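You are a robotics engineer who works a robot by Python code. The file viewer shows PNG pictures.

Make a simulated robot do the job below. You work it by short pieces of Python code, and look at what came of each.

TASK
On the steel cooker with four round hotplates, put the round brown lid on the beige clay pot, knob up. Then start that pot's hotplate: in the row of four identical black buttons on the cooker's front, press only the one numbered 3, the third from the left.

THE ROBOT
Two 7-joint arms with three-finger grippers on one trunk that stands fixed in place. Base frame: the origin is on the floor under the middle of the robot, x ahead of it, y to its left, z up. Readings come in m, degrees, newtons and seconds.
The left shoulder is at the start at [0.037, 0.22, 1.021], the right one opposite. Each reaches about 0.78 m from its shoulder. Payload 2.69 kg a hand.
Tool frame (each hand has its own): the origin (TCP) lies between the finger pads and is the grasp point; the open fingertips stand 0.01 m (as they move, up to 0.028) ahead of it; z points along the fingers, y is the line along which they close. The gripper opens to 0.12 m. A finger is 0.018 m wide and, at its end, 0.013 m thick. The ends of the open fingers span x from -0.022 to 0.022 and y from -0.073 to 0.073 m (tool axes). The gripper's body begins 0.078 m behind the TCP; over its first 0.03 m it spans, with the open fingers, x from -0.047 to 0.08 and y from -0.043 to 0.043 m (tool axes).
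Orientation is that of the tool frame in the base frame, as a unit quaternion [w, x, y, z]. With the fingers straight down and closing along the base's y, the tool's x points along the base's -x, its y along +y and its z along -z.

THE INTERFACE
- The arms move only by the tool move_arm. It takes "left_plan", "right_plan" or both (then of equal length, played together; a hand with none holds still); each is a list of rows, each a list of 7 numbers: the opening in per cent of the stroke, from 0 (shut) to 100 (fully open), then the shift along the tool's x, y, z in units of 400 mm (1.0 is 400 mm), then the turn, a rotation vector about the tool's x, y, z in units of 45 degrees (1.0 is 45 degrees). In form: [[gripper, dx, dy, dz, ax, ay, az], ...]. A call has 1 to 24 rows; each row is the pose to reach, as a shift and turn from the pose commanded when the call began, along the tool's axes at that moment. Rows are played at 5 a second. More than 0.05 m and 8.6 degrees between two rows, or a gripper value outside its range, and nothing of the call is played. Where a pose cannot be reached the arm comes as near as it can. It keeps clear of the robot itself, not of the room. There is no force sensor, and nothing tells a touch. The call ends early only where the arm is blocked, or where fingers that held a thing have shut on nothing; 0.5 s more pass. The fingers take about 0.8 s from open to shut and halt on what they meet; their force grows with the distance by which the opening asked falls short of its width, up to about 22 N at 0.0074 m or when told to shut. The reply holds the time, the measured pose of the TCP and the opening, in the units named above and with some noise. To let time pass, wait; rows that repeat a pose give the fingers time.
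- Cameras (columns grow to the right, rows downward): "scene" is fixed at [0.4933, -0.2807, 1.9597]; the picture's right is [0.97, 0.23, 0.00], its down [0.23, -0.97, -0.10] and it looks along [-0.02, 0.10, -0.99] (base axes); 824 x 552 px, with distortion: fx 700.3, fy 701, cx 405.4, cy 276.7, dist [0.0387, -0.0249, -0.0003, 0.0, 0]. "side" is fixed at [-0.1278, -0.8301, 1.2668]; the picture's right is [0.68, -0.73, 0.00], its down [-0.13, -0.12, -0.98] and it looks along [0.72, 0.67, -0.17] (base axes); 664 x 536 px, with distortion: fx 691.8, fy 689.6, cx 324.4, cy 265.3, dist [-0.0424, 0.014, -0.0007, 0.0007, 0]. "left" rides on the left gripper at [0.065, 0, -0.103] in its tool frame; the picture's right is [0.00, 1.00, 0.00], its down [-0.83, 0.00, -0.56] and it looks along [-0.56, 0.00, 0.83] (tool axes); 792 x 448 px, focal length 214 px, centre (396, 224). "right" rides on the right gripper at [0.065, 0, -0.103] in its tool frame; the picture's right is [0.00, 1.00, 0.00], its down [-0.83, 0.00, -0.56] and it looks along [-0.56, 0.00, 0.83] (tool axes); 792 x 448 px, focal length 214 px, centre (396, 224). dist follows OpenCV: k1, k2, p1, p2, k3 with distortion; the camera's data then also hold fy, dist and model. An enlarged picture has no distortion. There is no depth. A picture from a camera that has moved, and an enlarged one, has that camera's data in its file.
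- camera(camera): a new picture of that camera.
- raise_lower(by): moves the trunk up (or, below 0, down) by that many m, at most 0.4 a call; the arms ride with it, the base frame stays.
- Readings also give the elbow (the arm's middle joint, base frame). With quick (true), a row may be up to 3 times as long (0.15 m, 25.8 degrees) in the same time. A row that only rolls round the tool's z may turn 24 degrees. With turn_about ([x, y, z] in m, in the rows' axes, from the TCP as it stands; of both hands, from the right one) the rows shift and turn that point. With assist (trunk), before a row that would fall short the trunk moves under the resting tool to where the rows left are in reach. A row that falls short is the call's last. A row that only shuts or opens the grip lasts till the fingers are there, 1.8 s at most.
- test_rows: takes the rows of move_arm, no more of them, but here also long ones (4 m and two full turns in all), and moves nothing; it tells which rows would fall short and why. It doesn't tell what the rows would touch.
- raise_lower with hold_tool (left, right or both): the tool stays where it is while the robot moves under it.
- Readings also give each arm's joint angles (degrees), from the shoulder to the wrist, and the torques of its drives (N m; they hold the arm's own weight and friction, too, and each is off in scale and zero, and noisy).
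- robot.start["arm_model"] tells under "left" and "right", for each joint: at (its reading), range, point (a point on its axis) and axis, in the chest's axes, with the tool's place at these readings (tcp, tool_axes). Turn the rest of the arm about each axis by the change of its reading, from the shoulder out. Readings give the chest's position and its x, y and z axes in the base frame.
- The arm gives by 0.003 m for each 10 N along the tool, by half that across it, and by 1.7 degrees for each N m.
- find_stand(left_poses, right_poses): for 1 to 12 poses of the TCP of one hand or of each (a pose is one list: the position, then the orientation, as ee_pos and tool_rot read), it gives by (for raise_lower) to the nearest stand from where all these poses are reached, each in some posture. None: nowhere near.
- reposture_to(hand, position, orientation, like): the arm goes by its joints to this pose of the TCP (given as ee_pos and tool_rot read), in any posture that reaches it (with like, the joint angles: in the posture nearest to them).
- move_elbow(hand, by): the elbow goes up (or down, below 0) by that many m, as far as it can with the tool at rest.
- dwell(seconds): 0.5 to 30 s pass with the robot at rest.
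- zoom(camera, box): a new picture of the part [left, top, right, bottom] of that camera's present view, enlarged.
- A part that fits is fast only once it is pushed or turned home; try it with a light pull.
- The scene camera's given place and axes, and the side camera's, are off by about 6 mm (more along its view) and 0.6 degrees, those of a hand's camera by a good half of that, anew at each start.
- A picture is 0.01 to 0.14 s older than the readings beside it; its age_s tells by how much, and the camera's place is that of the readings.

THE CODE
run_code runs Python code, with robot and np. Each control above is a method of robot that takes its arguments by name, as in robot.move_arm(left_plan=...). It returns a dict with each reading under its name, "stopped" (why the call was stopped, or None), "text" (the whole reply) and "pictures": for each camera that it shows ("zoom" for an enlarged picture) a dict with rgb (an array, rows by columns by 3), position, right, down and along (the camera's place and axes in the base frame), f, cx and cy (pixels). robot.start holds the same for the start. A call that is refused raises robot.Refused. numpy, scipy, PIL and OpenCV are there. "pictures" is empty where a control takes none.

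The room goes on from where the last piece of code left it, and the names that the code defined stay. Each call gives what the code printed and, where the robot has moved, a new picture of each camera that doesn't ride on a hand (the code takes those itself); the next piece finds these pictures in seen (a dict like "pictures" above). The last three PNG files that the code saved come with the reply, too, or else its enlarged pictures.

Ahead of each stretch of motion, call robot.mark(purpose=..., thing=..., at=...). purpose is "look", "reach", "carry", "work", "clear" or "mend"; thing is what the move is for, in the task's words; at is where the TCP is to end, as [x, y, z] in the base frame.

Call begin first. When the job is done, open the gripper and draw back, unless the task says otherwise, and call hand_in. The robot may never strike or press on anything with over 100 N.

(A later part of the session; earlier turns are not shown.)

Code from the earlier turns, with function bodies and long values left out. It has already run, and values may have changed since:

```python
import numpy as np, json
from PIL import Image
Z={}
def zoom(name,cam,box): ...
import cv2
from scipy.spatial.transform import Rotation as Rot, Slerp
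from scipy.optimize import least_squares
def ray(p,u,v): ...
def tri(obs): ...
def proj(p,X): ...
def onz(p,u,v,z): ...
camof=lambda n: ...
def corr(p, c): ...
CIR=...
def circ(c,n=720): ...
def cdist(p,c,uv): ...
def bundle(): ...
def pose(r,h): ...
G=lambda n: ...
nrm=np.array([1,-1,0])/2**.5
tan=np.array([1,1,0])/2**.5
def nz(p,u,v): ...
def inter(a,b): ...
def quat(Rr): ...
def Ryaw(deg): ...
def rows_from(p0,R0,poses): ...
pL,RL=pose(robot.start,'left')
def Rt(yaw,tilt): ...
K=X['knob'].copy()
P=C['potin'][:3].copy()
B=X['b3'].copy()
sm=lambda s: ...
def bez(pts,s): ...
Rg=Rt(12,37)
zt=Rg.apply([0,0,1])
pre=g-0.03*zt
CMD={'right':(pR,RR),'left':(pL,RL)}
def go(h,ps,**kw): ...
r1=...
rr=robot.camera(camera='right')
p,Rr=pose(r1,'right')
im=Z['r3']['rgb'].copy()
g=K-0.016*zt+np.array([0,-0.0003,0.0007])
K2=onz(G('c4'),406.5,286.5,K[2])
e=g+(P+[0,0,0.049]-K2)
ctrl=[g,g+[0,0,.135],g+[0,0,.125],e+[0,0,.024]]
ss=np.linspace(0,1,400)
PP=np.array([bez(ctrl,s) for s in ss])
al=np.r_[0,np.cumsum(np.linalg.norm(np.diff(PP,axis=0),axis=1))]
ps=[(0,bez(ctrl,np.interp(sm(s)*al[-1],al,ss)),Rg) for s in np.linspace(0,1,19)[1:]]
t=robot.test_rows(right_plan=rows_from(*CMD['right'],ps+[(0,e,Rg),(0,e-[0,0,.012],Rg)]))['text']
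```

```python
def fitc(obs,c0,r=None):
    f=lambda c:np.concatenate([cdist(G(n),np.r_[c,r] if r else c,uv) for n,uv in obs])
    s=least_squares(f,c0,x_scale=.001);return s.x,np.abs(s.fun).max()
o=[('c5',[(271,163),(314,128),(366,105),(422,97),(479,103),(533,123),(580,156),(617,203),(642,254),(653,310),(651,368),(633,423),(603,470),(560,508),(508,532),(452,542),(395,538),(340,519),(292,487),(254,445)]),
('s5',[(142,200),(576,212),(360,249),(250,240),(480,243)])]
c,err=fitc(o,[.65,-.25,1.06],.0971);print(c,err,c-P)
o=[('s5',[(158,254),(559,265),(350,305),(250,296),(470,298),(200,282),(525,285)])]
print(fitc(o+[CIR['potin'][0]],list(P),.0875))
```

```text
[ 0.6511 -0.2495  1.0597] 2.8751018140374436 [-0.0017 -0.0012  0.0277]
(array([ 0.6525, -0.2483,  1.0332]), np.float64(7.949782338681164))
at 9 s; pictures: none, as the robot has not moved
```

```python
a=CMD['right'][0].copy();e=a+[0.0017,0.0012,-0.0235]
robot.mark(purpose='carry',thing='round brown lid',at=[float(x) for x in e])
ps=[(0,a+(e-a)*np.array([min(1,2*s),min(1,2*s),s]),Rg) for s in (0.25,0.55,0.8,0.93,1.0)]
r4=go('right',ps)
zoom('r6','right',[190,20,600,280])
zoom('s6','side',[290,230,500,400])
zoom('c6','scene',[420,245,630,435])
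```

```text
clock: 10.1
left_ee_pos: [0.2801, 0.0003, 1.1719]
left_tool_rot: [0.0, 0.0, 1.0, 0.0]
left_gripper_width: 0.1198
left_joint angles: [169.5, 6.1, 85.2, 68.0, -33.4, -111.4, 70.9]
left_joint torques: [4.76, 3.27, 3.74, -4.04, 0.06, 0.01, -0.05]
left_elbow: [0.1857, 0.2221, 1.273]
right_ee_pos: [0.6468, -0.2507, 1.0938]
right_tool_rot: [0.318, -0.099, 0.942, 0.033]
right_gripper_width: 0.0369
right_joint angles: [144.6, -12.7, -68.6, 42.3, 81.3, -77.6, -39.1]
right_joint torques: [19.61, 0.17, -3.67, -3.51, 0.57, 0.84, 0.18]
right_elbow: [0.2809, -0.182, 1.1787]
right joints allow a turn about the tool's z of: [210.0, -130.0]
trunk travel left (down, up): [-0.387, 0.051]
chest position: [0.0178, 0.0002, 1.0287]
chest axes: [[0.9401, 0.0, -0.3409], [0.0, 1.0, 0.0], [0.3409, 0.0, 0.9401]]
stopped None
err mm [ 1.3267 -0.052  -1.1789] deg [ 0.0184 -0.3053 -0.0162]
r6 (448, 792, 3) {'position': array([ 0.535 , -0.2766,  1.1377]), 'right': array([-0.2127,  0.9771, -0.0025]), 'down': array([0.3186, 0.0718, 0.9452]), 'along': array([ 0.9237,  0.2002, -0.3265]), 'f': 368.2, 'cx': 397.7, 'cy': 351.5, 'age_s': 0.023}
s6 (536, 664, 3) {'position': array([-0.1278, -0.8301,  1.2668]), 'right': array([ 0.6796, -0.7336,  0.    ]), 'down': array([-0.1273, -0.118 , -0.9848]), 'along': array([ 0.7224,  0.6693, -0.1736]), 'f': 2167.3, 'cx': 109.9, 'cy': 110.9, 'age_s': 0.094}
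c6 (549, 824, 3) {'position': array([ 0.4933, -0.2807,  1.9597]), 'right': array([0.9726, 0.2324, 0.    ]), 'down': array([ 0.2312, -0.9676, -0.1016]), 'along': array([-0.0236,  0.0988, -0.9948]), 'f': 2029.4, 'cx': 66.6, 'cy': 91.6, 'age_s': 0.088}
at 10 s; pictures: scene, side, r6.png, s6.png, c6.png
```

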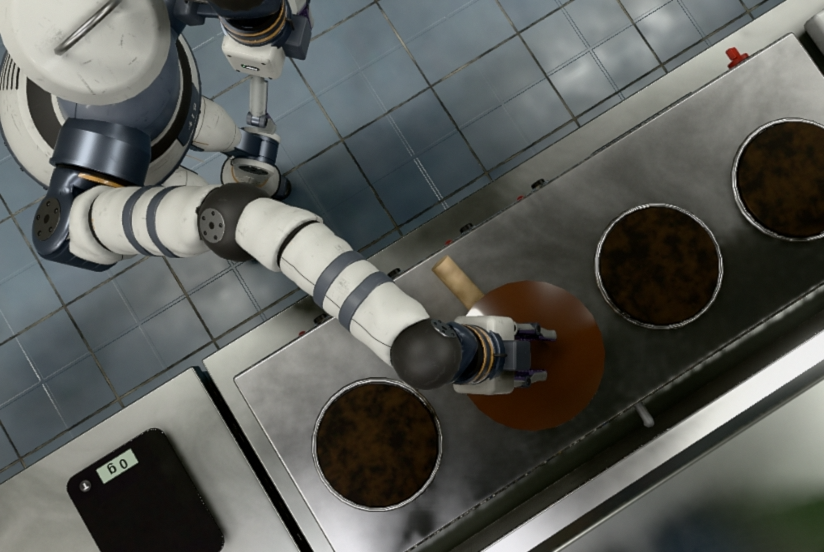

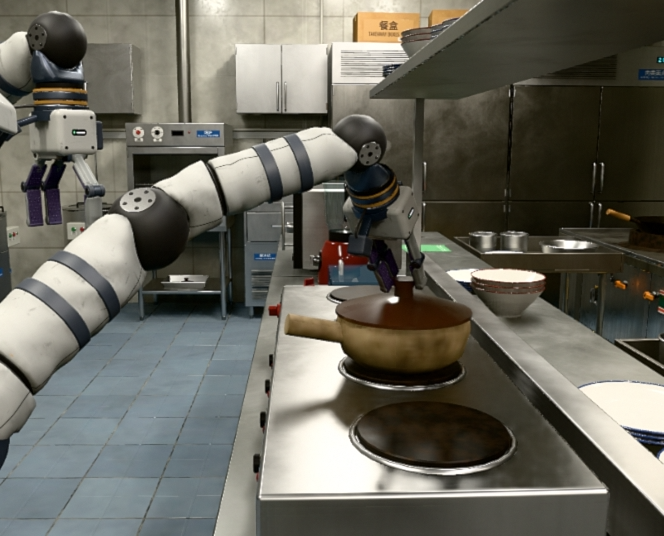

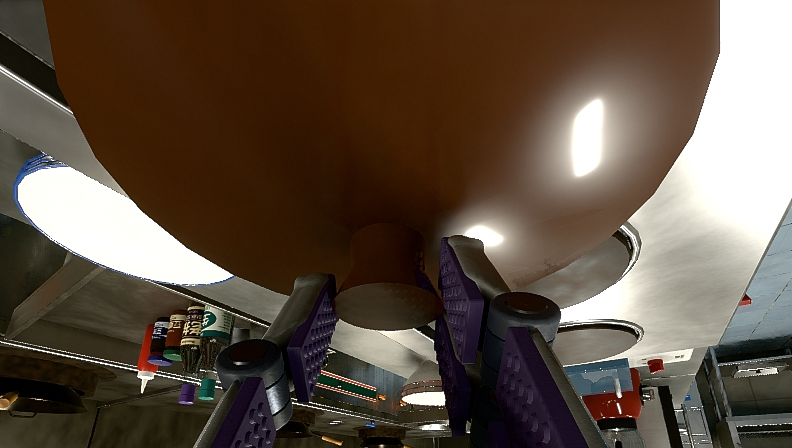

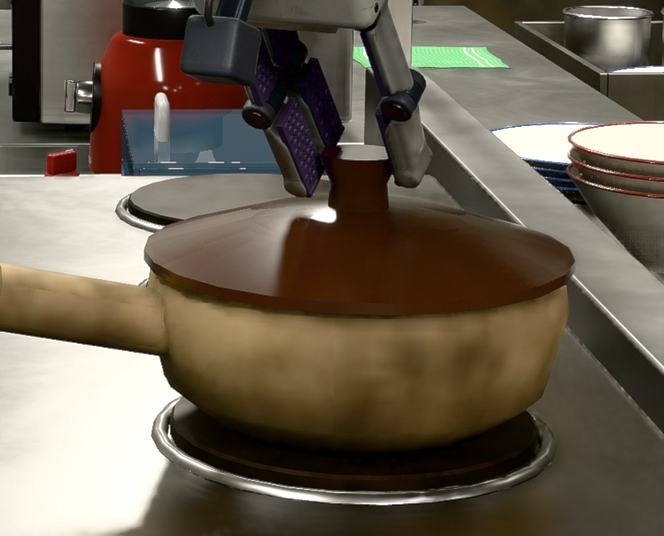

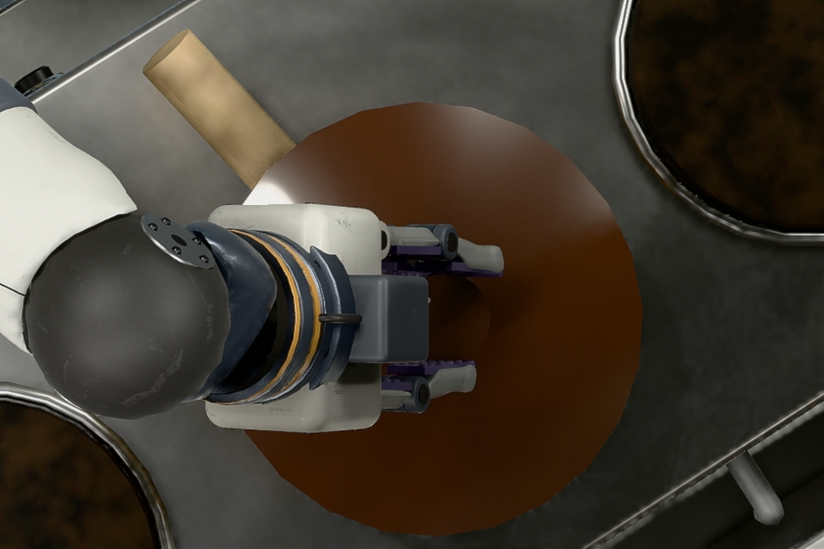

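```python
o=[('c6',[(269,166),(311,132),(361,110),(416,102),(471,107),(523,127),(569,159),(606,204),(631,254),(642,309),(640,365),(623,419),(594,464),(552,501),(501,525),(446,535),(391,531),(338,512),(290,481),(254,441)])]
c,err=fitc(o+[('s6',[(145,250),(574,260),(360,306)])],[.65,-.25,1.04],.0971);print(c-P,err)
end=np.array([0.51,-0.37,1.16])
ps=[(55,e,Rg)]+[(55+45*s,bez([e,e-0.10*zt,end],sm(s)),Rg) for s in np.linspace(0,1,10)[1:]]
t=robot.test_rows(right_plan=rows_from(*CMD['right'],ps))['text'];print(t)
if t.startswith('every') and np.linalg.norm((c-P)[:2])<0.003:
    robot.mark(purpose='clear',thing='round brown lid',at=[float(x) for x in end])
    r5=go('right',ps)
    zoom('s7','side',[290,230,500,400])
    zoom('c7','scene',[420,245,630,435])
```

```text
[ 0.0003 -0.0005  0.0025] 2.8142458229565515
every row is in reach
clock: 12.9
left_ee_pos: [0.2801, 0.0003, 1.1718]
left_tool_rot: [0.0, 0.0, 1.0, -0.001]
left_gripper_width: 0.1198
left_joint angles: [169.6, 6.1, 85.3, 67.9, -33.4, -111.6, 70.9]
left_joint torques: [5.52, 2.5, 3.74, -4.1, 0.08, -0.06, -0.03]
left_elbow: [0.1877, 0.2261, 1.2721]
right_ee_pos: [0.509, -0.3705, 1.1602]
right_tool_rot: [0.316, -0.1, 0.943, 0.033]
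right_gripper_width: 0.1197
right_joint angles: [162.6, -9.4, -72.1, 66.7, 73.5, -88.9, -63.5]
right_joint torques: [13.88, -1.4, -3.89, -4.98, 0.63, 0.36, 0.19]
right_elbow: [0.2244, -0.1972, 1.2467]
right joints allow a turn about the tool's z of: [230.0, -110.0]
trunk travel left (down, up): [-0.387, 0.051]
chest position: [0.0195, -0.0001, 1.0275]
chest axes: [[0.9395, 0.0, -0.3424], [0.0, 1.0, 0.0001], [0.3424, -0.0001, 0.9395]]
stopped None
err mm [-1.  -0.5  0.2] deg [-0.0442 -0.0567  0.0881]
s7 (536, 664, 3) {'position': array([-0.1278, -0.8301,  1.2668]), 'right': array([ 0.6796, -0.7336,  0.    ]), 'down': array([-0.1273, -0.118 , -0.9848]), 'along': array([ 0.7224,  0.6693, -0.1736]), 'f': 2167.3, 'cx': 109.9, 'cy': 110.9, 'age_s': 0.099}
c7 (549, 824, 3) {'position': array([ 0.4933, -0.2807,  1.9597]), 'right': array([0.9726, 0.2324, 0.    ]), 'down': array([ 0.2312, -0.9676, -0.1016]), 'along': array([-0.0236,  0.0988, -0.9948]), 'f': 2029.4, 'cx': 66.6, 'cy': 91.6, 'age_s': 0.093}
at 13 s; pictures: scene, side, s7.png, c7.png
```

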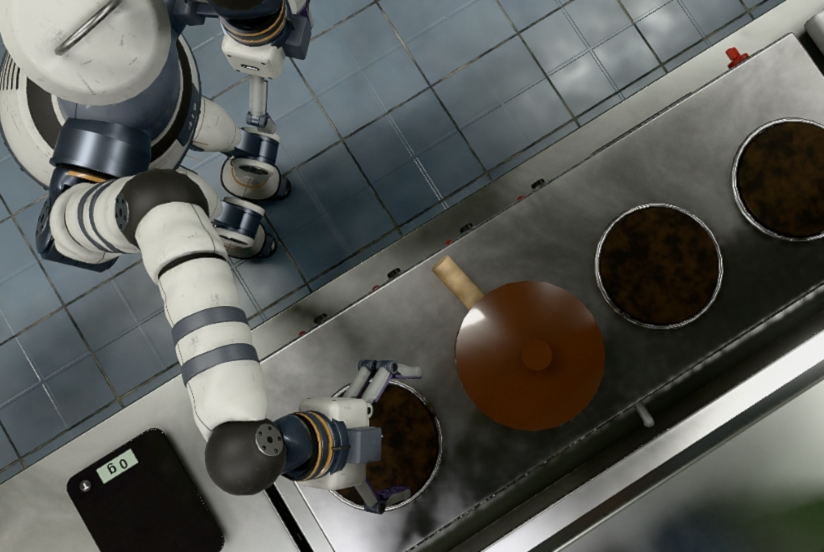

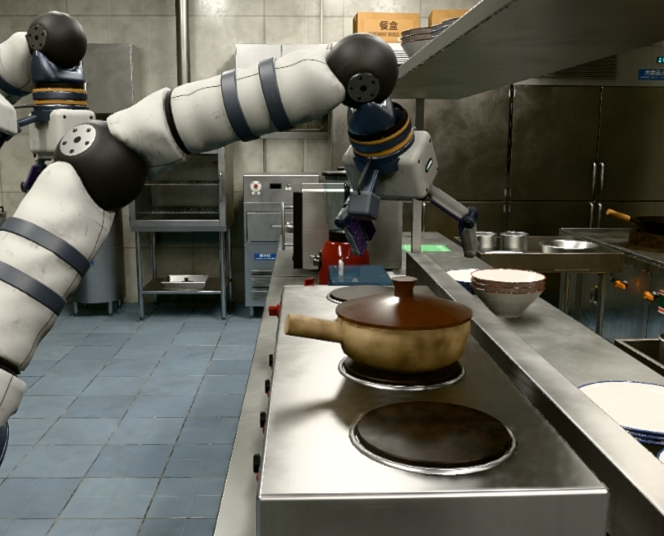

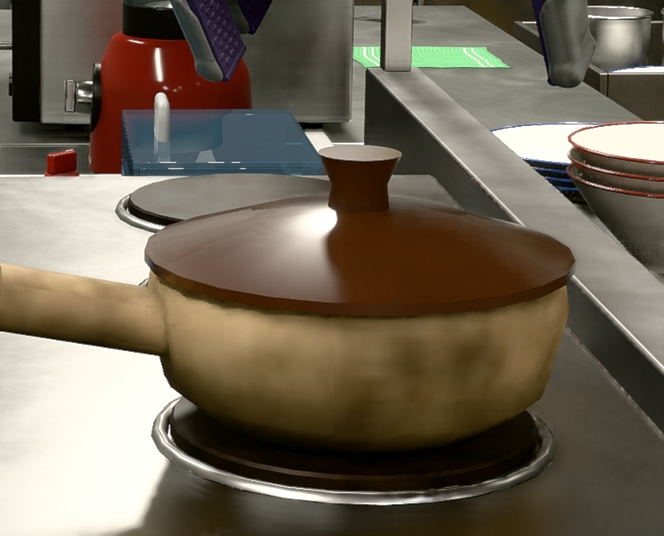

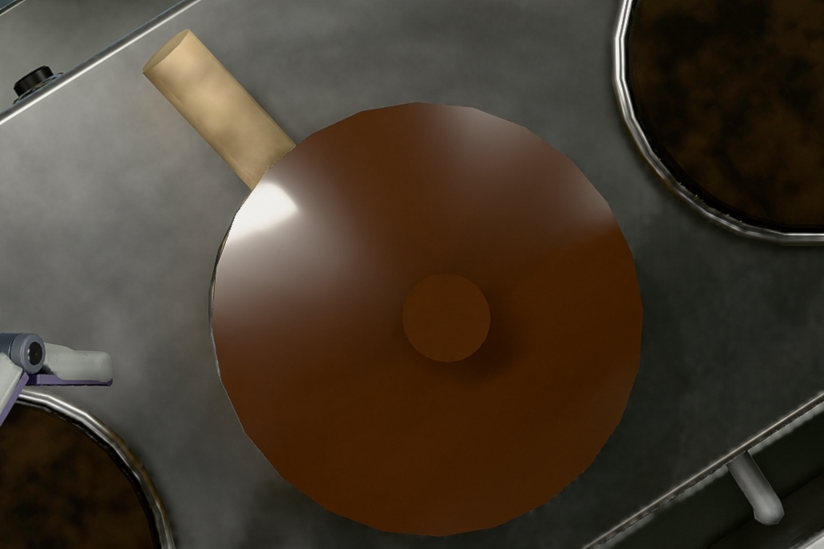

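```python
tipl=np.array([-0.017,0.005,0.027])
for tilt in (60,65,70,75):
    Rb=Rt(-45,tilt);t_=B-Rb.apply(tipl);preb=t_-0.025*nrm
    S=Slerp([0,1],Rot.concatenate([RL,Rb]))
    ps=[(max(0,100-130*s),bez([pL,preb-0.07*nrm+[0,0,.03],preb],sm(s)),S(sm(s))) for s in np.linspace(0,1,17)[1:]]
    print(tilt,preb,robot.test_rows(left_plan=rows_from(pL,RL,ps+[(0,t_,Rb),(0,t_+0.01*nrm,Rb),(0,t_-0.03*nrm,Rb),(100,t_-0.09*nrm+[0,0,.05],Rb)]))['text'])
zoom('l8','left',[210,140,480,350]);
```

```text
60 [ 0.4053 -0.1316  0.9073] every row is in reach
65 [ 0.4055 -0.1318  0.9045] every row is in reach
70 [ 0.4058 -0.1321  0.9018] left hand would fall short: row 16, 17, 18, 19 (row 16: joint 5 at its end (1 is at the shoulder); short by 0.003 m and 2.0 degrees; another posture of the arm reaches the last pose; with assist the robot looks for a place from which the rows are in reach)
75 [ 0.4063 -0.1326  0.8991] left hand would fall short: row 14, 15, 16, 17, 18, 19, 20 (row 14: joint 5 at its end (1 is at the shoulder); short by 0.008 m and 4.0 degrees; another posture of the arm reaches the last pose; with assist the robot looks for a place from which the rows are in reach)
l8 (448, 792, 3) {'position': array([0.2166, 0.001 , 1.2762]), 'right': array([ 0.0025,  1.    , -0.0022]), 'down': array([ 0.8308, -0.0008,  0.5566]), 'along': array([ 0.5566, -0.0033, -0.8308]), 'f': 455.9, 'cx': 504.8, 'cy': 179.2, 'age_s': 0.015}
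at 13 s; pictures: scene, side, l8.png
```

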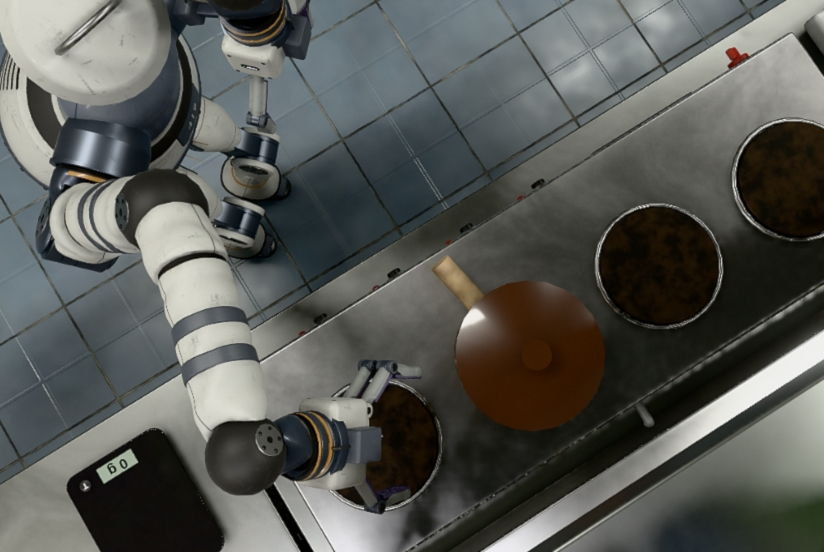

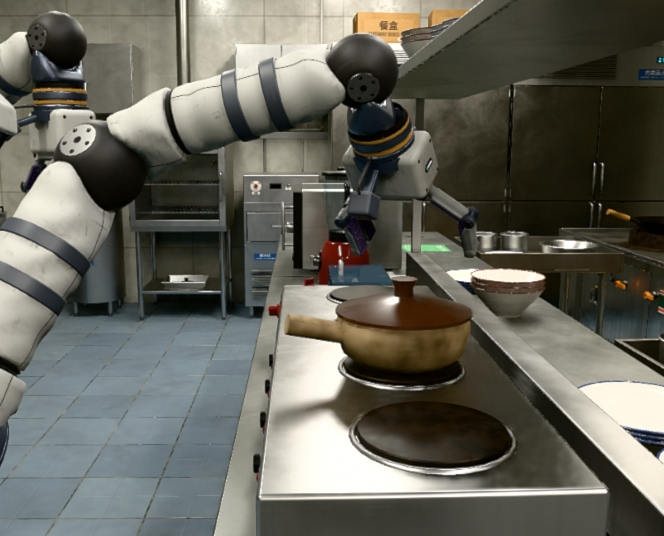

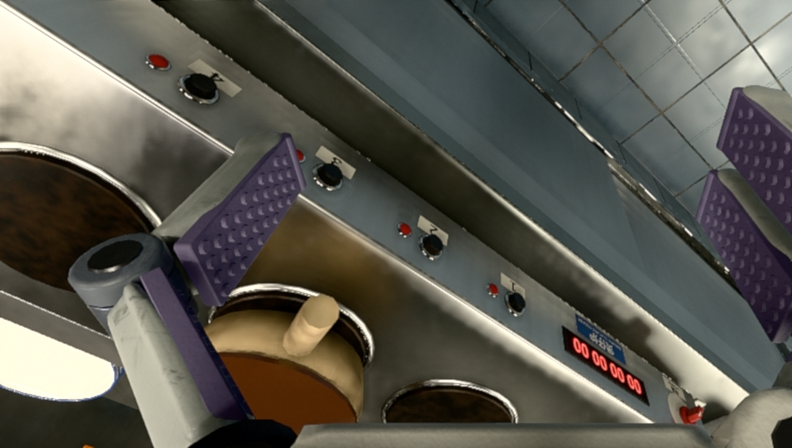

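```python
tipl=np.array([-0.019,0.006,0.027])
Rb=Rt(-45,60);t_=B-Rb.apply(tipl);preb=t_-0.02*nrm
S=Slerp([0,1],Rot.concatenate([RL,Rb]))
ps=[(max(0,100-130*s),bez([pL,preb-0.07*nrm+[0,0,.03],preb],sm(s)),S(sm(s))) for s in np.linspace(0,1,17)[1:]]
t=robot.test_rows(left_plan=rows_from(pL,RL,ps+[(0,t_+0.01*nrm,Rb)]))['text'];print(t)
if t.startswith('every'):
    robot.mark(purpose='reach',thing='black button numbered 3',at=[float(x) for x in preb])
    r6=go('left',ps)
    zoom('l9','left',[150,60,650,340])
    zoom('s9','side',[190,360,310,480])
    zoom('c9','scene',[335,225,435,305])
```

```text
every row is in reach
clock: 16.5
left_ee_pos: [0.4094, -0.136, 0.9071]
left_tool_rot: [0.461, 0.329, 0.802, -0.19]
left_gripper_width: 0.0
left_joint angles: [132.5, 9.9, 69.8, 121.4, -147.6, -53.1, 99.7]
left_joint torques: [7.27, 1.9, 8.56, -2.31, -0.69, -0.22, -0.04]
left_elbow: [0.3096, 0.2442, 1.1249]
right_ee_pos: [0.5093, -0.3701, 1.1602]
right_tool_rot: [0.313, -0.099, 0.944, 0.033]
right_gripper_width: 0.1197
right_joint angles: [162.4, -9.5, -72.1, 66.6, 73.5, -88.8, -63.3]
right_joint torques: [14.14, -1.33, -3.46, -4.7, 0.78, 0.38, 0.18]
right_elbow: [0.2207, -0.1973, 1.2479]
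left joints allow a turn about the tool's z of: [320.0, -140.0]
trunk travel left (down, up): [-0.387, 0.051]
chest position: [0.0193, -0.0, 1.028]
chest axes: [[0.94, 0.0, -0.3411], [0.0, 1.0, 0.0], [0.3411, 0.0, 0.94]]
stopped None
err mm [ 1.9602 -0.8383  1.5545] deg [0.0725 0.1885 0.3437]
l9 (448, 792, 3) {'position': array([ 0.3226, -0.0494,  0.9032]), 'right': array([0.7036, 0.7106, 0.0009]), 'down': array([-0.0449,  0.0433,  0.9981]), 'along': array([ 0.7091, -0.7024,  0.0624]), 'f': 338.5, 'cx': 389.7, 'cy': 262.0, 'age_s': 0.021}
s9 (536, 664, 3) {'position': array([-0.1278, -0.8301,  1.2668]), 'right': array([ 0.6796, -0.7336,  0.    ]), 'down': array([-0.1273, -0.118 , -0.9848]), 'along': array([ 0.7224,  0.6693, -0.1736]), 'f': 3048.7, 'cx': 661.8, 'cy': -419.1, 'age_s': 0.104}
c9 (549, 824, 3) {'position': array([ 0.4933, -0.2807,  1.9597]), 'right': array([0.9726, 0.2324, 0.    ]), 'down': array([ 0.2312, -0.9676, -0.1016]), 'along': array([-0.0236,  0.0988, -0.9948]), 'f': 4816.0, 'cx': 552.2, 'cy': 354.8, 'age_s': 0.099}
at 17 s; pictures: scene, side, l9.png, s9.png, c9.png
```

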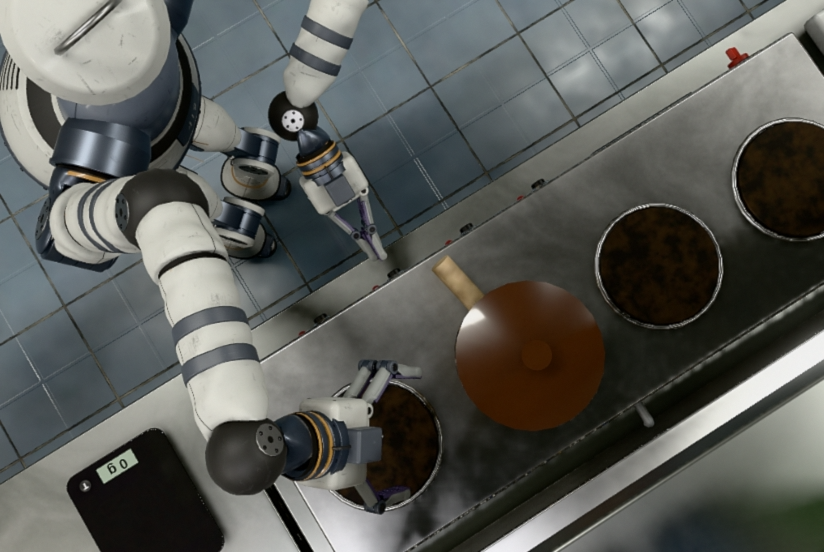

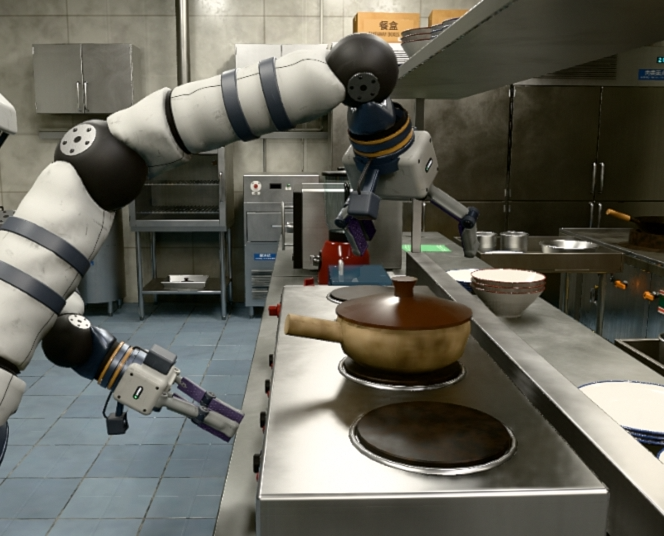

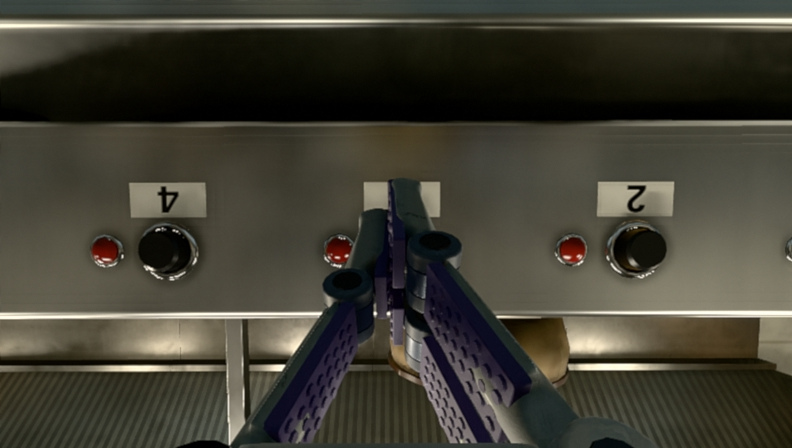

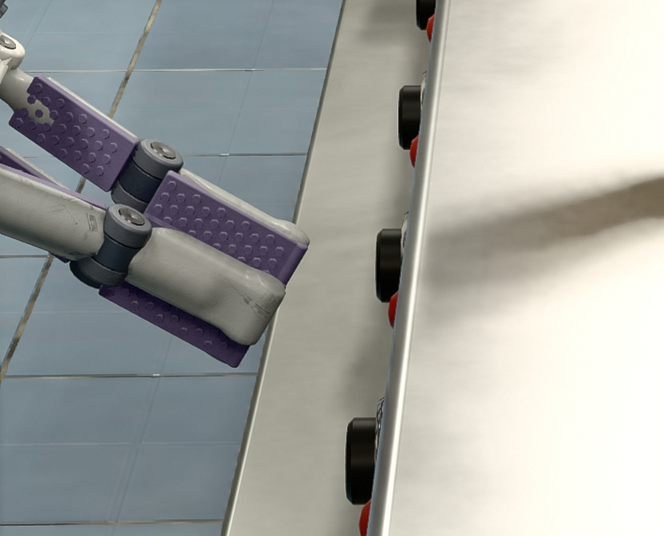

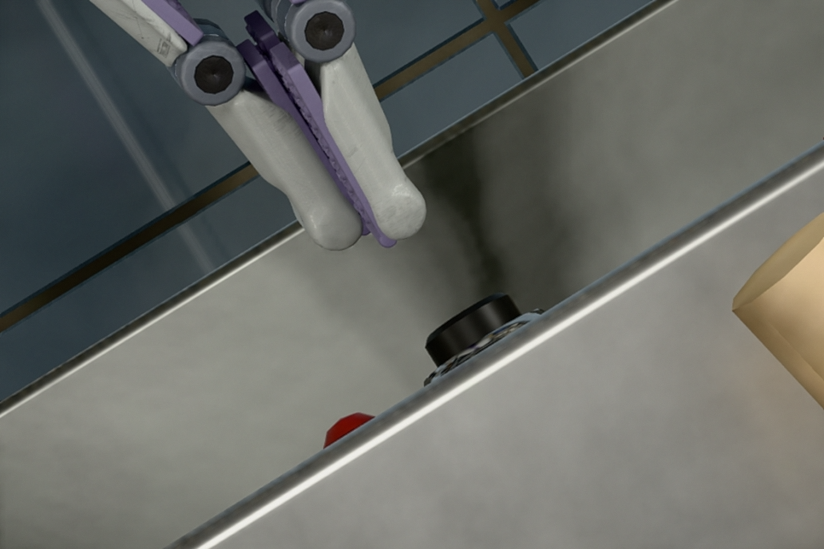

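```python
f=lambda x:np.array([x@nrm,x@tan,x[2]])
tip,er=tri([(G('s9'),309,240),(G('c9'),410,236)]);print('tip',f(tip),er)
pad,er=tri([(G('s9'),307,250),(G('c9'),390,246)]);print('pad',f(pad),er)
b,er=tri([(G('s9'),377,265),(G('c9'),463,314)]);print('btn',f(b),er)
print('bezel',f(onz(G('c9'),480,346,b[2]+.011)),'panel',f(onz(G('c9'),487,353,.941)))
for uv in((160,251),(646,250)):
    o,d=ray(G('l9'),*uv);print(f(o+d*(0.437-o@nrm)/(d@nrm)))
print(f(b-tip))
zoom('l10','left',[330,150,792,300]);
```

```text
tip [0.4169 0.1957 0.9176] [0.2, 0.2]
pad [0.4165 0.1909 0.9164] [0.0, 0.0]
btn [0.4367 0.1968 0.9089] [0.1, 0.1]
bezel [0.4457 0.1958 0.9199] panel [0.4498 0.1954 0.941 ]
[0.437  0.0732 0.9036]
[0.437  0.3272 0.9032]
[ 0.0198  0.0012 -0.0087]
l10 (448, 792, 3) {'position': array([ 0.3226, -0.0494,  0.9032]), 'right': array([0.7036, 0.7106, 0.0009]), 'down': array([-0.0449,  0.0433,  0.9981]), 'along': array([ 0.7091, -0.7024,  0.0624]), 'f': 366.4, 'cx': 113.1, 'cy': 222.3, 'age_s': 0.021}
at 17 s; pictures: l10.png
```

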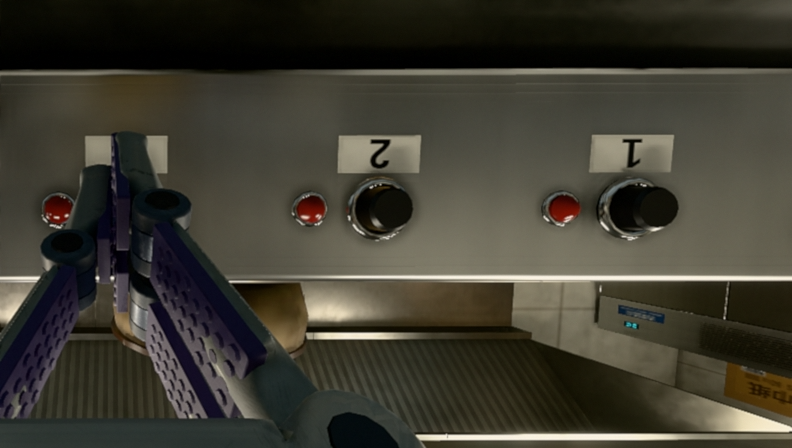

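```python
off=0.002*tan+np.array([0,0,-0.007])
press=preb+off+0.0275*nrm
ps=[(0,preb+off*w+d*nrm,Rb) for w,d in((.5,.006),(.9,.013),(1,.019),(1,.0235),(1,.0275))]
t=robot.test_rows(left_plan=rows_from(*CMD['left'],ps))['text'];print(t)
if t.startswith('every'):
    robot.mark(purpose='work',thing='black button numbered 3',at=[float(x) for x in press])
    r7=go('left',ps)
    zoom('l11','left',[150,60,650,340])
    zoom('s11','side',[190,360,310,480])
    zoom('c11','scene',[335,225,435,305])
```

```text
every row is in reach
clock: 17.8
left_ee_pos: [0.4272, -0.153, 0.9011]
left_tool_rot: [0.459, 0.332, 0.801, -0.192]
left_gripper_width: 0.0
left_joint angles: [130.8, 7.1, 69.1, 114.7, -147.4, -49.4, 97.7]
left_joint torques: [8.02, 1.17, 10.09, -3.36, -1.03, -0.14, -0.04]
left_elbow: [0.3168, 0.2294, 1.1139]
right_ee_pos: [0.5104, -0.3696, 1.1603]
right_tool_rot: [0.313, -0.099, 0.944, 0.032]
right_gripper_width: 0.1197
right_joint angles: [162.4, -9.5, -72.1, 66.6, 73.4, -88.8, -63.3]
right_joint torques: [14.22, -1.41, -3.62, -4.55, 0.71, 0.37, 0.18]
right_elbow: [0.2202, -0.1984, 1.2462]
left joints allow a turn about the tool's z of: [320.0, -140.0]
trunk travel left (down, up): [-0.387, 0.051]
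chest position: [0.0174, 0.0002, 1.0285]
chest axes: [[0.9401, -0.0002, -0.3408], [0.0, 1.0, -0.0006], [0.3408, 0.0006, 0.9401]]
stopped None
err mm [-1.0994  0.1929  2.5545] deg [ 0.102   0.3293 -0.119 ]
l11 (448, 792, 3) {'position': array([ 0.3418, -0.0652,  0.8962]), 'right': array([0.709 , 0.7052, 0.0026]), 'down': array([-0.0448,  0.0413,  0.9981]), 'along': array([ 0.7038, -0.7078,  0.0608]), 'f': 338.5, 'cx': 389.7, 'cy': 262.0, 'age_s': 0.023}
s11 (536, 664, 3) {'position': array([-0.1278, -0.8301,  1.2668]), 'right': array([ 0.6796, -0.7336,  0.    ]), 'down': array([-0.1273, -0.118 , -0.9848]), 'along': array([ 0.7224,  0.6693, -0.1736]), 'f': 3048.7, 'cx': 661.8, 'cy': -419.1, 'age_s': 0.073}
c11 (549, 824, 3) {'position': array([ 0.4933, -0.2807,  1.9597]), 'right': array([0.9726, 0.2324, 0.    ]), 'down': array([ 0.2312, -0.9676, -0.1016]), 'along': array([-0.0236,  0.0988, -0.9948]), 'f': 4816.0, 'cx': 552.2, 'cy': 354.8, 'age_s': 0.067}
at 18 s; pictures: scene, side, l11.png, s11.png, c11.png
```

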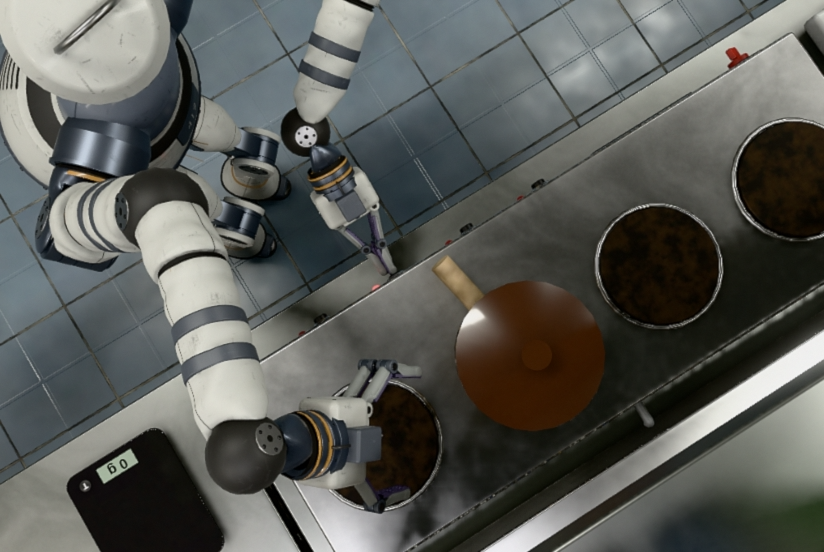

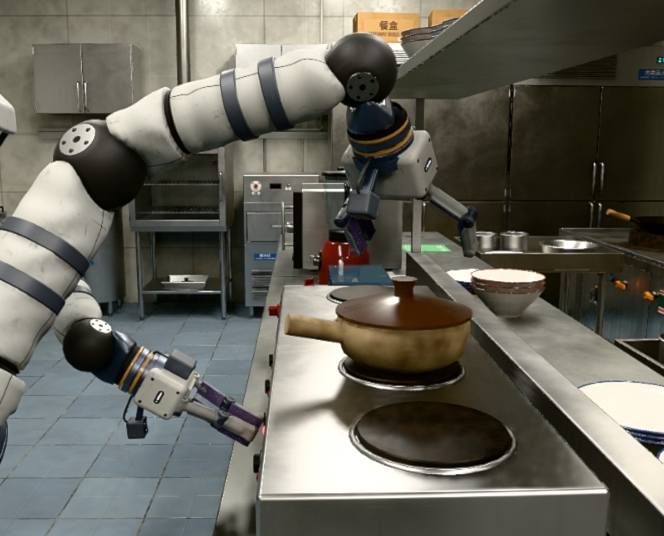

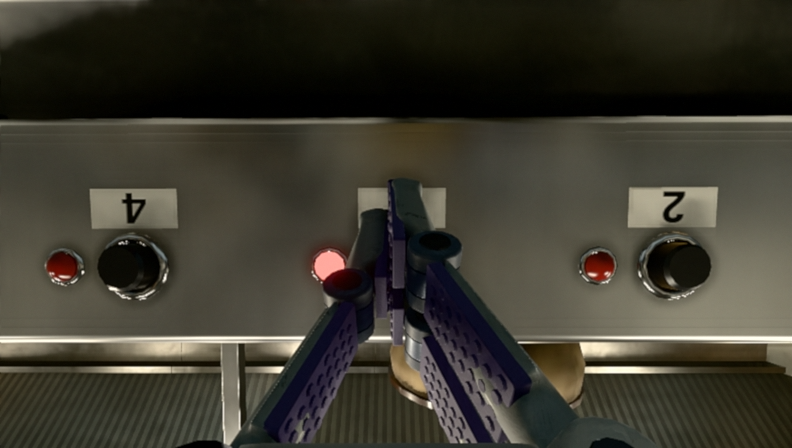

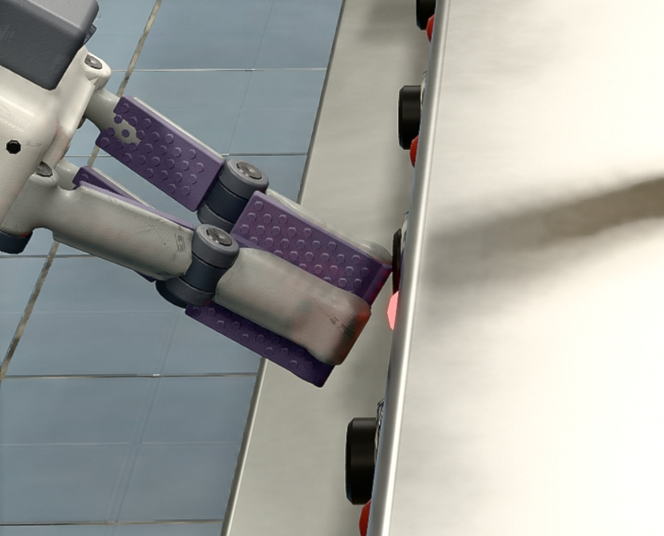

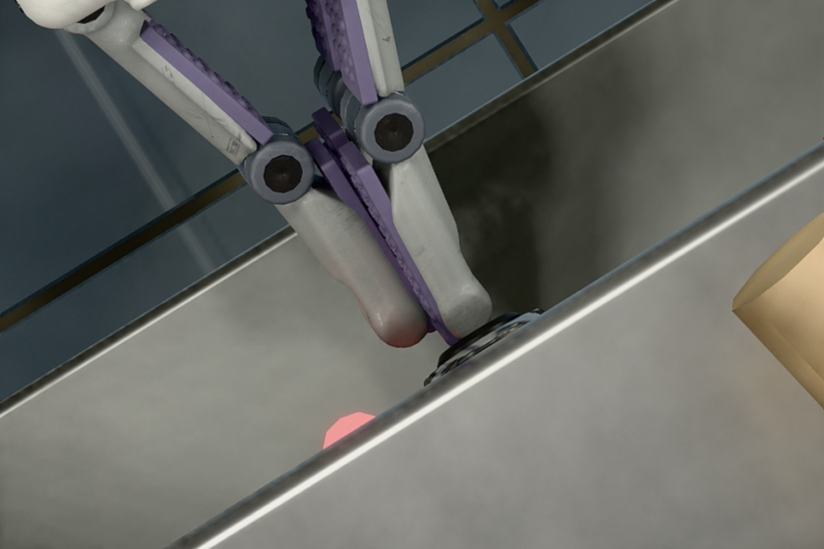

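```python
endl=press-0.10*nrm+np.array([0,0,.06])
ps=[(float(np.clip((s-0.3)/0.6,0,1)*100),bez([press,press-0.05*nrm,endl],sm(s)),Rb) for s in np.linspace(0,1,8)[1:]]
t=robot.test_rows(left_plan=rows_from(*CMD['left'],ps))['text'];print(t)
if t.startswith('every'):
    robot.mark(purpose='clear',thing='black button numbered 3',at=[float(x) for x in endl])
    r8=go('left',ps)
    Image.fromarray(robot.camera(camera='left')['pictures']['left']['rgb'][::-1,::-1]).resize((1584,896),Image.LANCZOS).save('l12.png')
    zoom('s12','side',[220,250,500,490])
    zoom('c12','scene',[290,160,630,435])
```

```text
every row is in reach
clock: 19.5
left_ee_pos: [0.3578, -0.0823, 0.9594]
left_tool_rot: [0.465, 0.331, 0.799, -0.191]
left_gripper_width: 0.1195
left_joint angles: [142.4, 20.8, 74.9, 138.0, -139.1, -57.0, 99.9]
left_joint torques: [6.42, 0.87, 7.31, -3.14, -0.65, -0.13, -0.16]
left_elbow: [0.2803, 0.2981, 1.1668]
right_ee_pos: [0.51, -0.3704, 1.1606]
right_tool_rot: [0.313, -0.099, 0.944, 0.033]
right_gripper_width: 0.1197
right_joint angles: [162.4, -9.4, -72.1, 66.6, 73.5, -88.8, -63.3]
right_joint torques: [14.41, -1.92, -3.71, -4.56, 0.69, 0.43, 0.18]
right_elbow: [0.2202, -0.1984, 1.2462]
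left joints allow a turn about the tool's z of: [300.0, -150.0]
trunk travel left (down, up): [-0.387, 0.051]
chest position: [0.0178, -0.0002, 1.0285]
chest axes: [[0.94, -0.0001, -0.3411], [0.0, 1.0, -0.0002], [0.3411, 0.0002, 0.94]]
stopped None
err mm [0.2113 0.1822 0.8545] deg [-0.1309 -0.3428  0.0812]
s12 (536, 664, 3) {'position': array([-0.1278, -0.8301,  1.2668]), 'right': array([ 0.6796, -0.7336,  0.    ]), 'down': array([-0.1273, -0.118 , -0.9848]), 'along': array([ 0.7224,  0.6693, -0.1736]), 'f': 1530.2, 'cx': 252.6, 'cy': 33.9, 'age_s': 0.043}
c12 (549, 824, 3) {'position': array([ 0.4933, -0.2807,  1.9597]), 'right': array([0.9726, 0.2324, 0.    ]), 'down': array([ 0.2312, -0.9676, -0.1016]), 'along': array([-0.0236,  0.0988, -0.9948]), 'f': 1403.0, 'cx': 303.2, 'cy': 233.0, 'age_s': 0.103}
at 20 s; pictures: scene, side, l12.png, s12.png, c12.png
```

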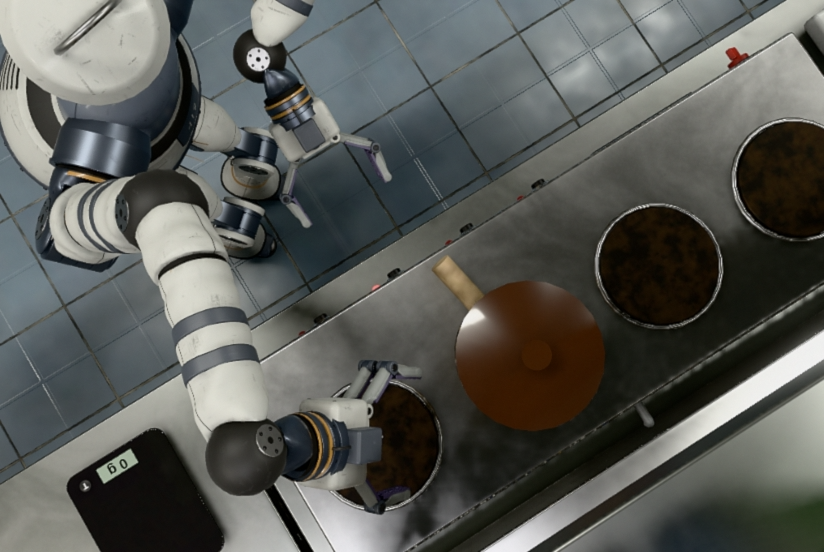

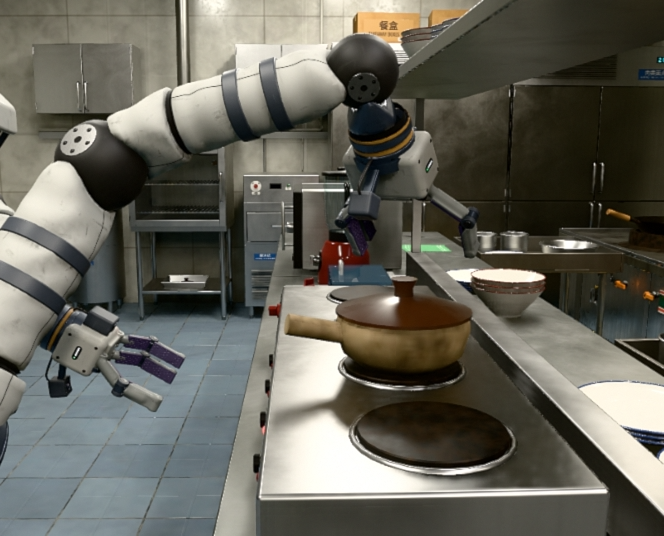

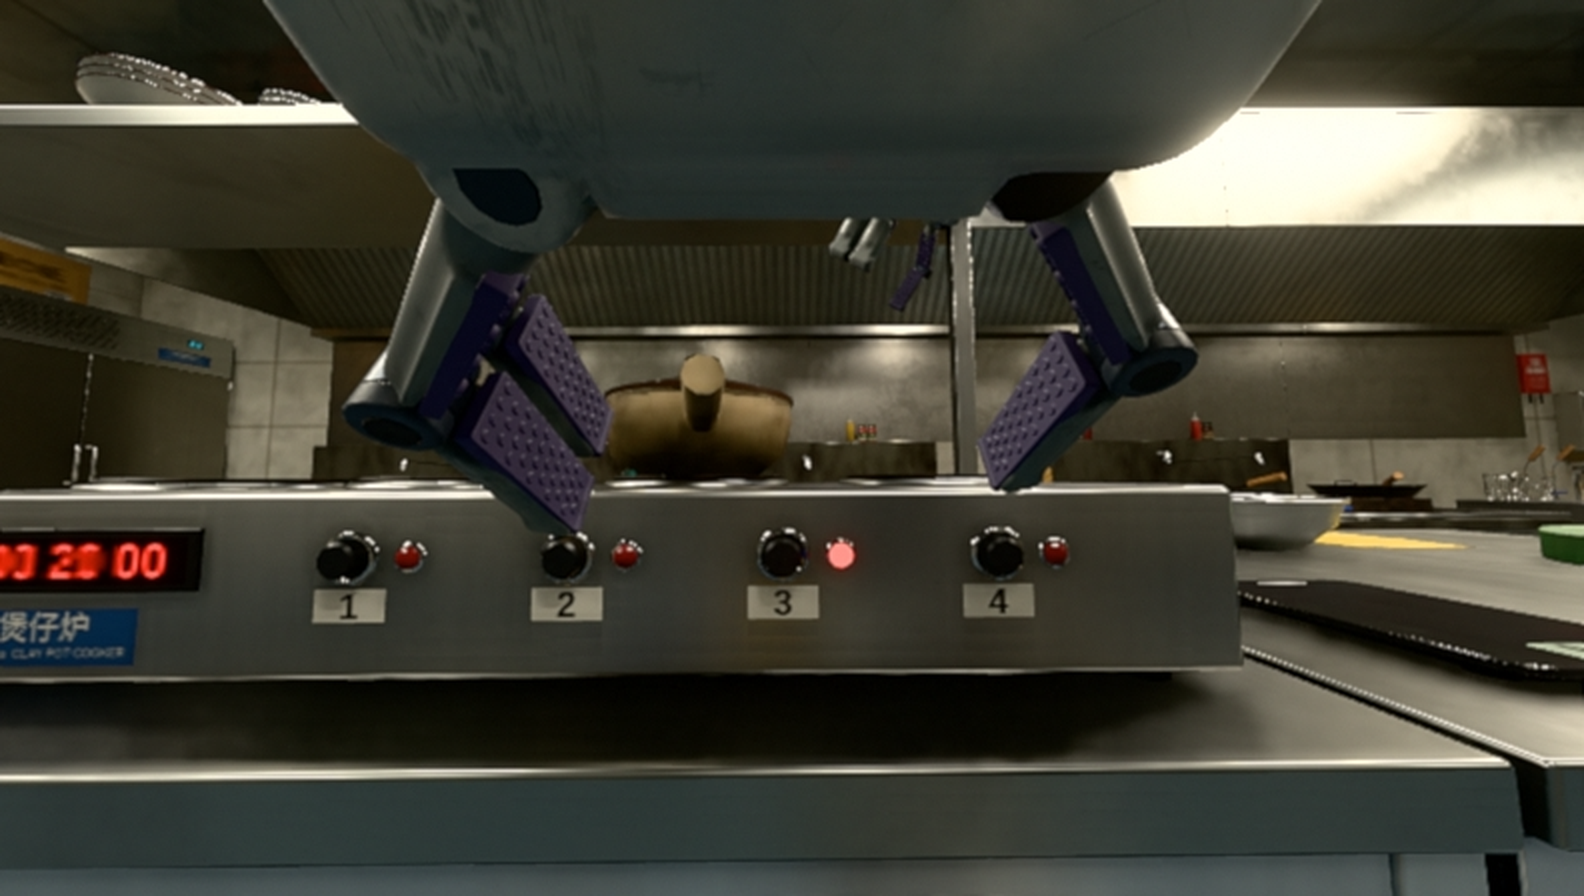

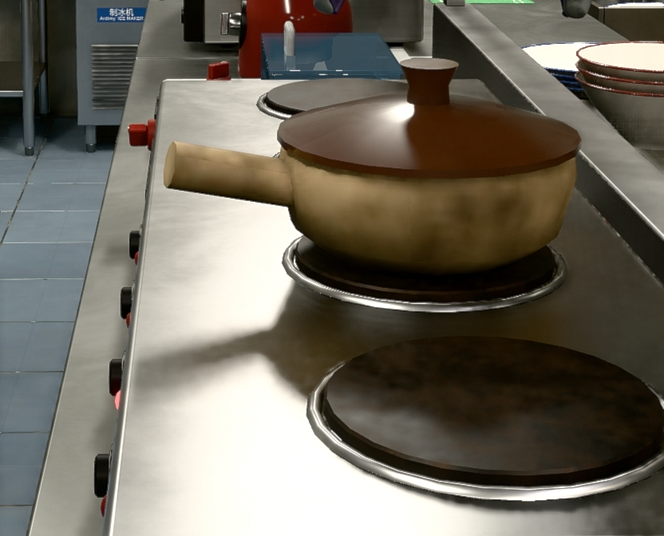

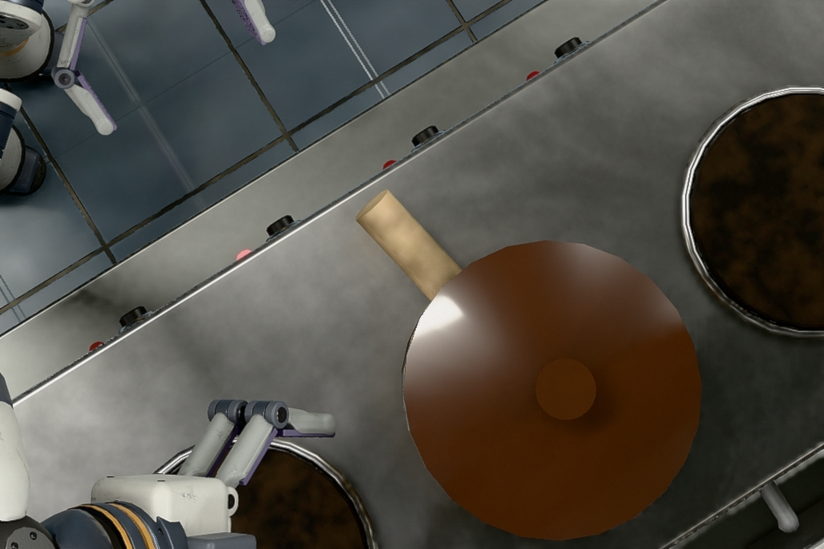

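```python
zoom('c13','scene',[420,245,630,435]);zoom('s13','side',[290,230,500,400])
from scipy.ndimage import map_coordinates
def lidfit(n):
    im=Z[n]['rgb'].astype(float);ch=(im[...,0]-im[...,2])/(im.sum(-1)+15)
    uv=[]
    for a_ in np.radians(np.arange(-115,140,3)):
        r_=np.arange(200,232,.25);u=426+r_*np.cos(a_);v=318+r_*np.sin(a_)
        val=map_coordinates(ch,[v,u],order=1);i=np.argmin(val[8:]-val[:-8])+4;uv.append((u[i],v[i]))
    c,er=fitc([(n,uv)],[.65,-.25,1.04],.0968);return c-P,er
print(lidfit('c6'),lidfit('c7'),lidfit('c13'))
```

```text
c13 (549, 824, 3) {'position': array([ 0.4933, -0.2807,  1.9597]), 'right': array([0.9726, 0.2324, 0.    ]), 'down': array([ 0.2312, -0.9676, -0.1016]), 'along': array([-0.0236,  0.0988, -0.9948]), 'f': 2029.4, 'cx': 66.6, 'cy': 91.6, 'age_s': 0.103}
s13 (536, 664, 3) {'position': array([-0.1278, -0.8301,  1.2668]), 'right': array([ 0.6796, -0.7336,  0.    ]), 'down': array([-0.1273, -0.118 , -0.9848]), 'along': array([ 0.7224,  0.6693, -0.1736]), 'f': 2167.3, 'cx': 109.9, 'cy': 110.9, 'age_s': 0.043}
(array([ 0.0005, -0.0004, -0.0005]), np.float64(1.985303036319463)) (array([ 0.0004, -0.0006,  0.0002]), np.float64(2.325924491843457)) (array([ 0.0004, -0.0006,  0.0003]), np.float64(2.0239577110620184))
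at 20 s; pictures: c13.png, s13.png
```

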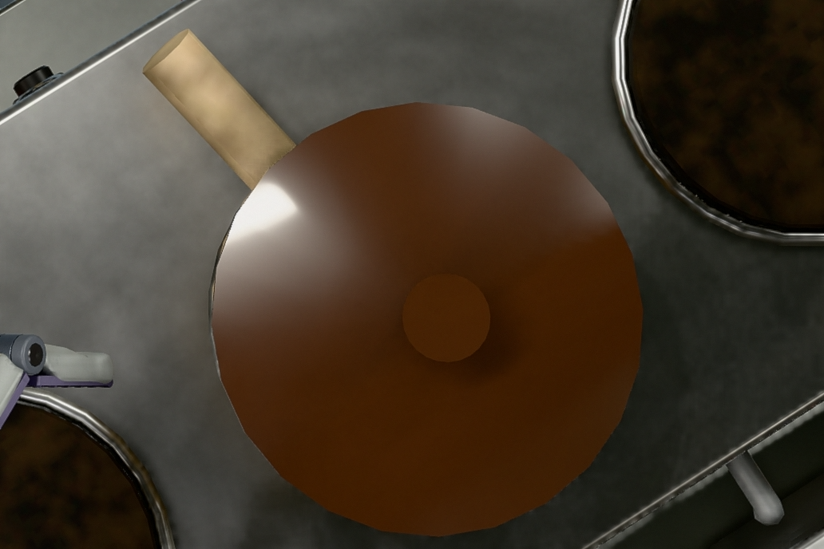

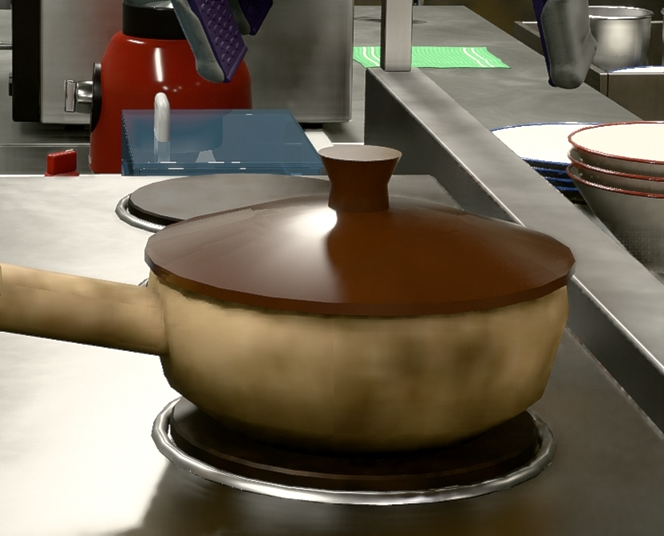

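Request:
hand_in()

```text
Handed in.
```

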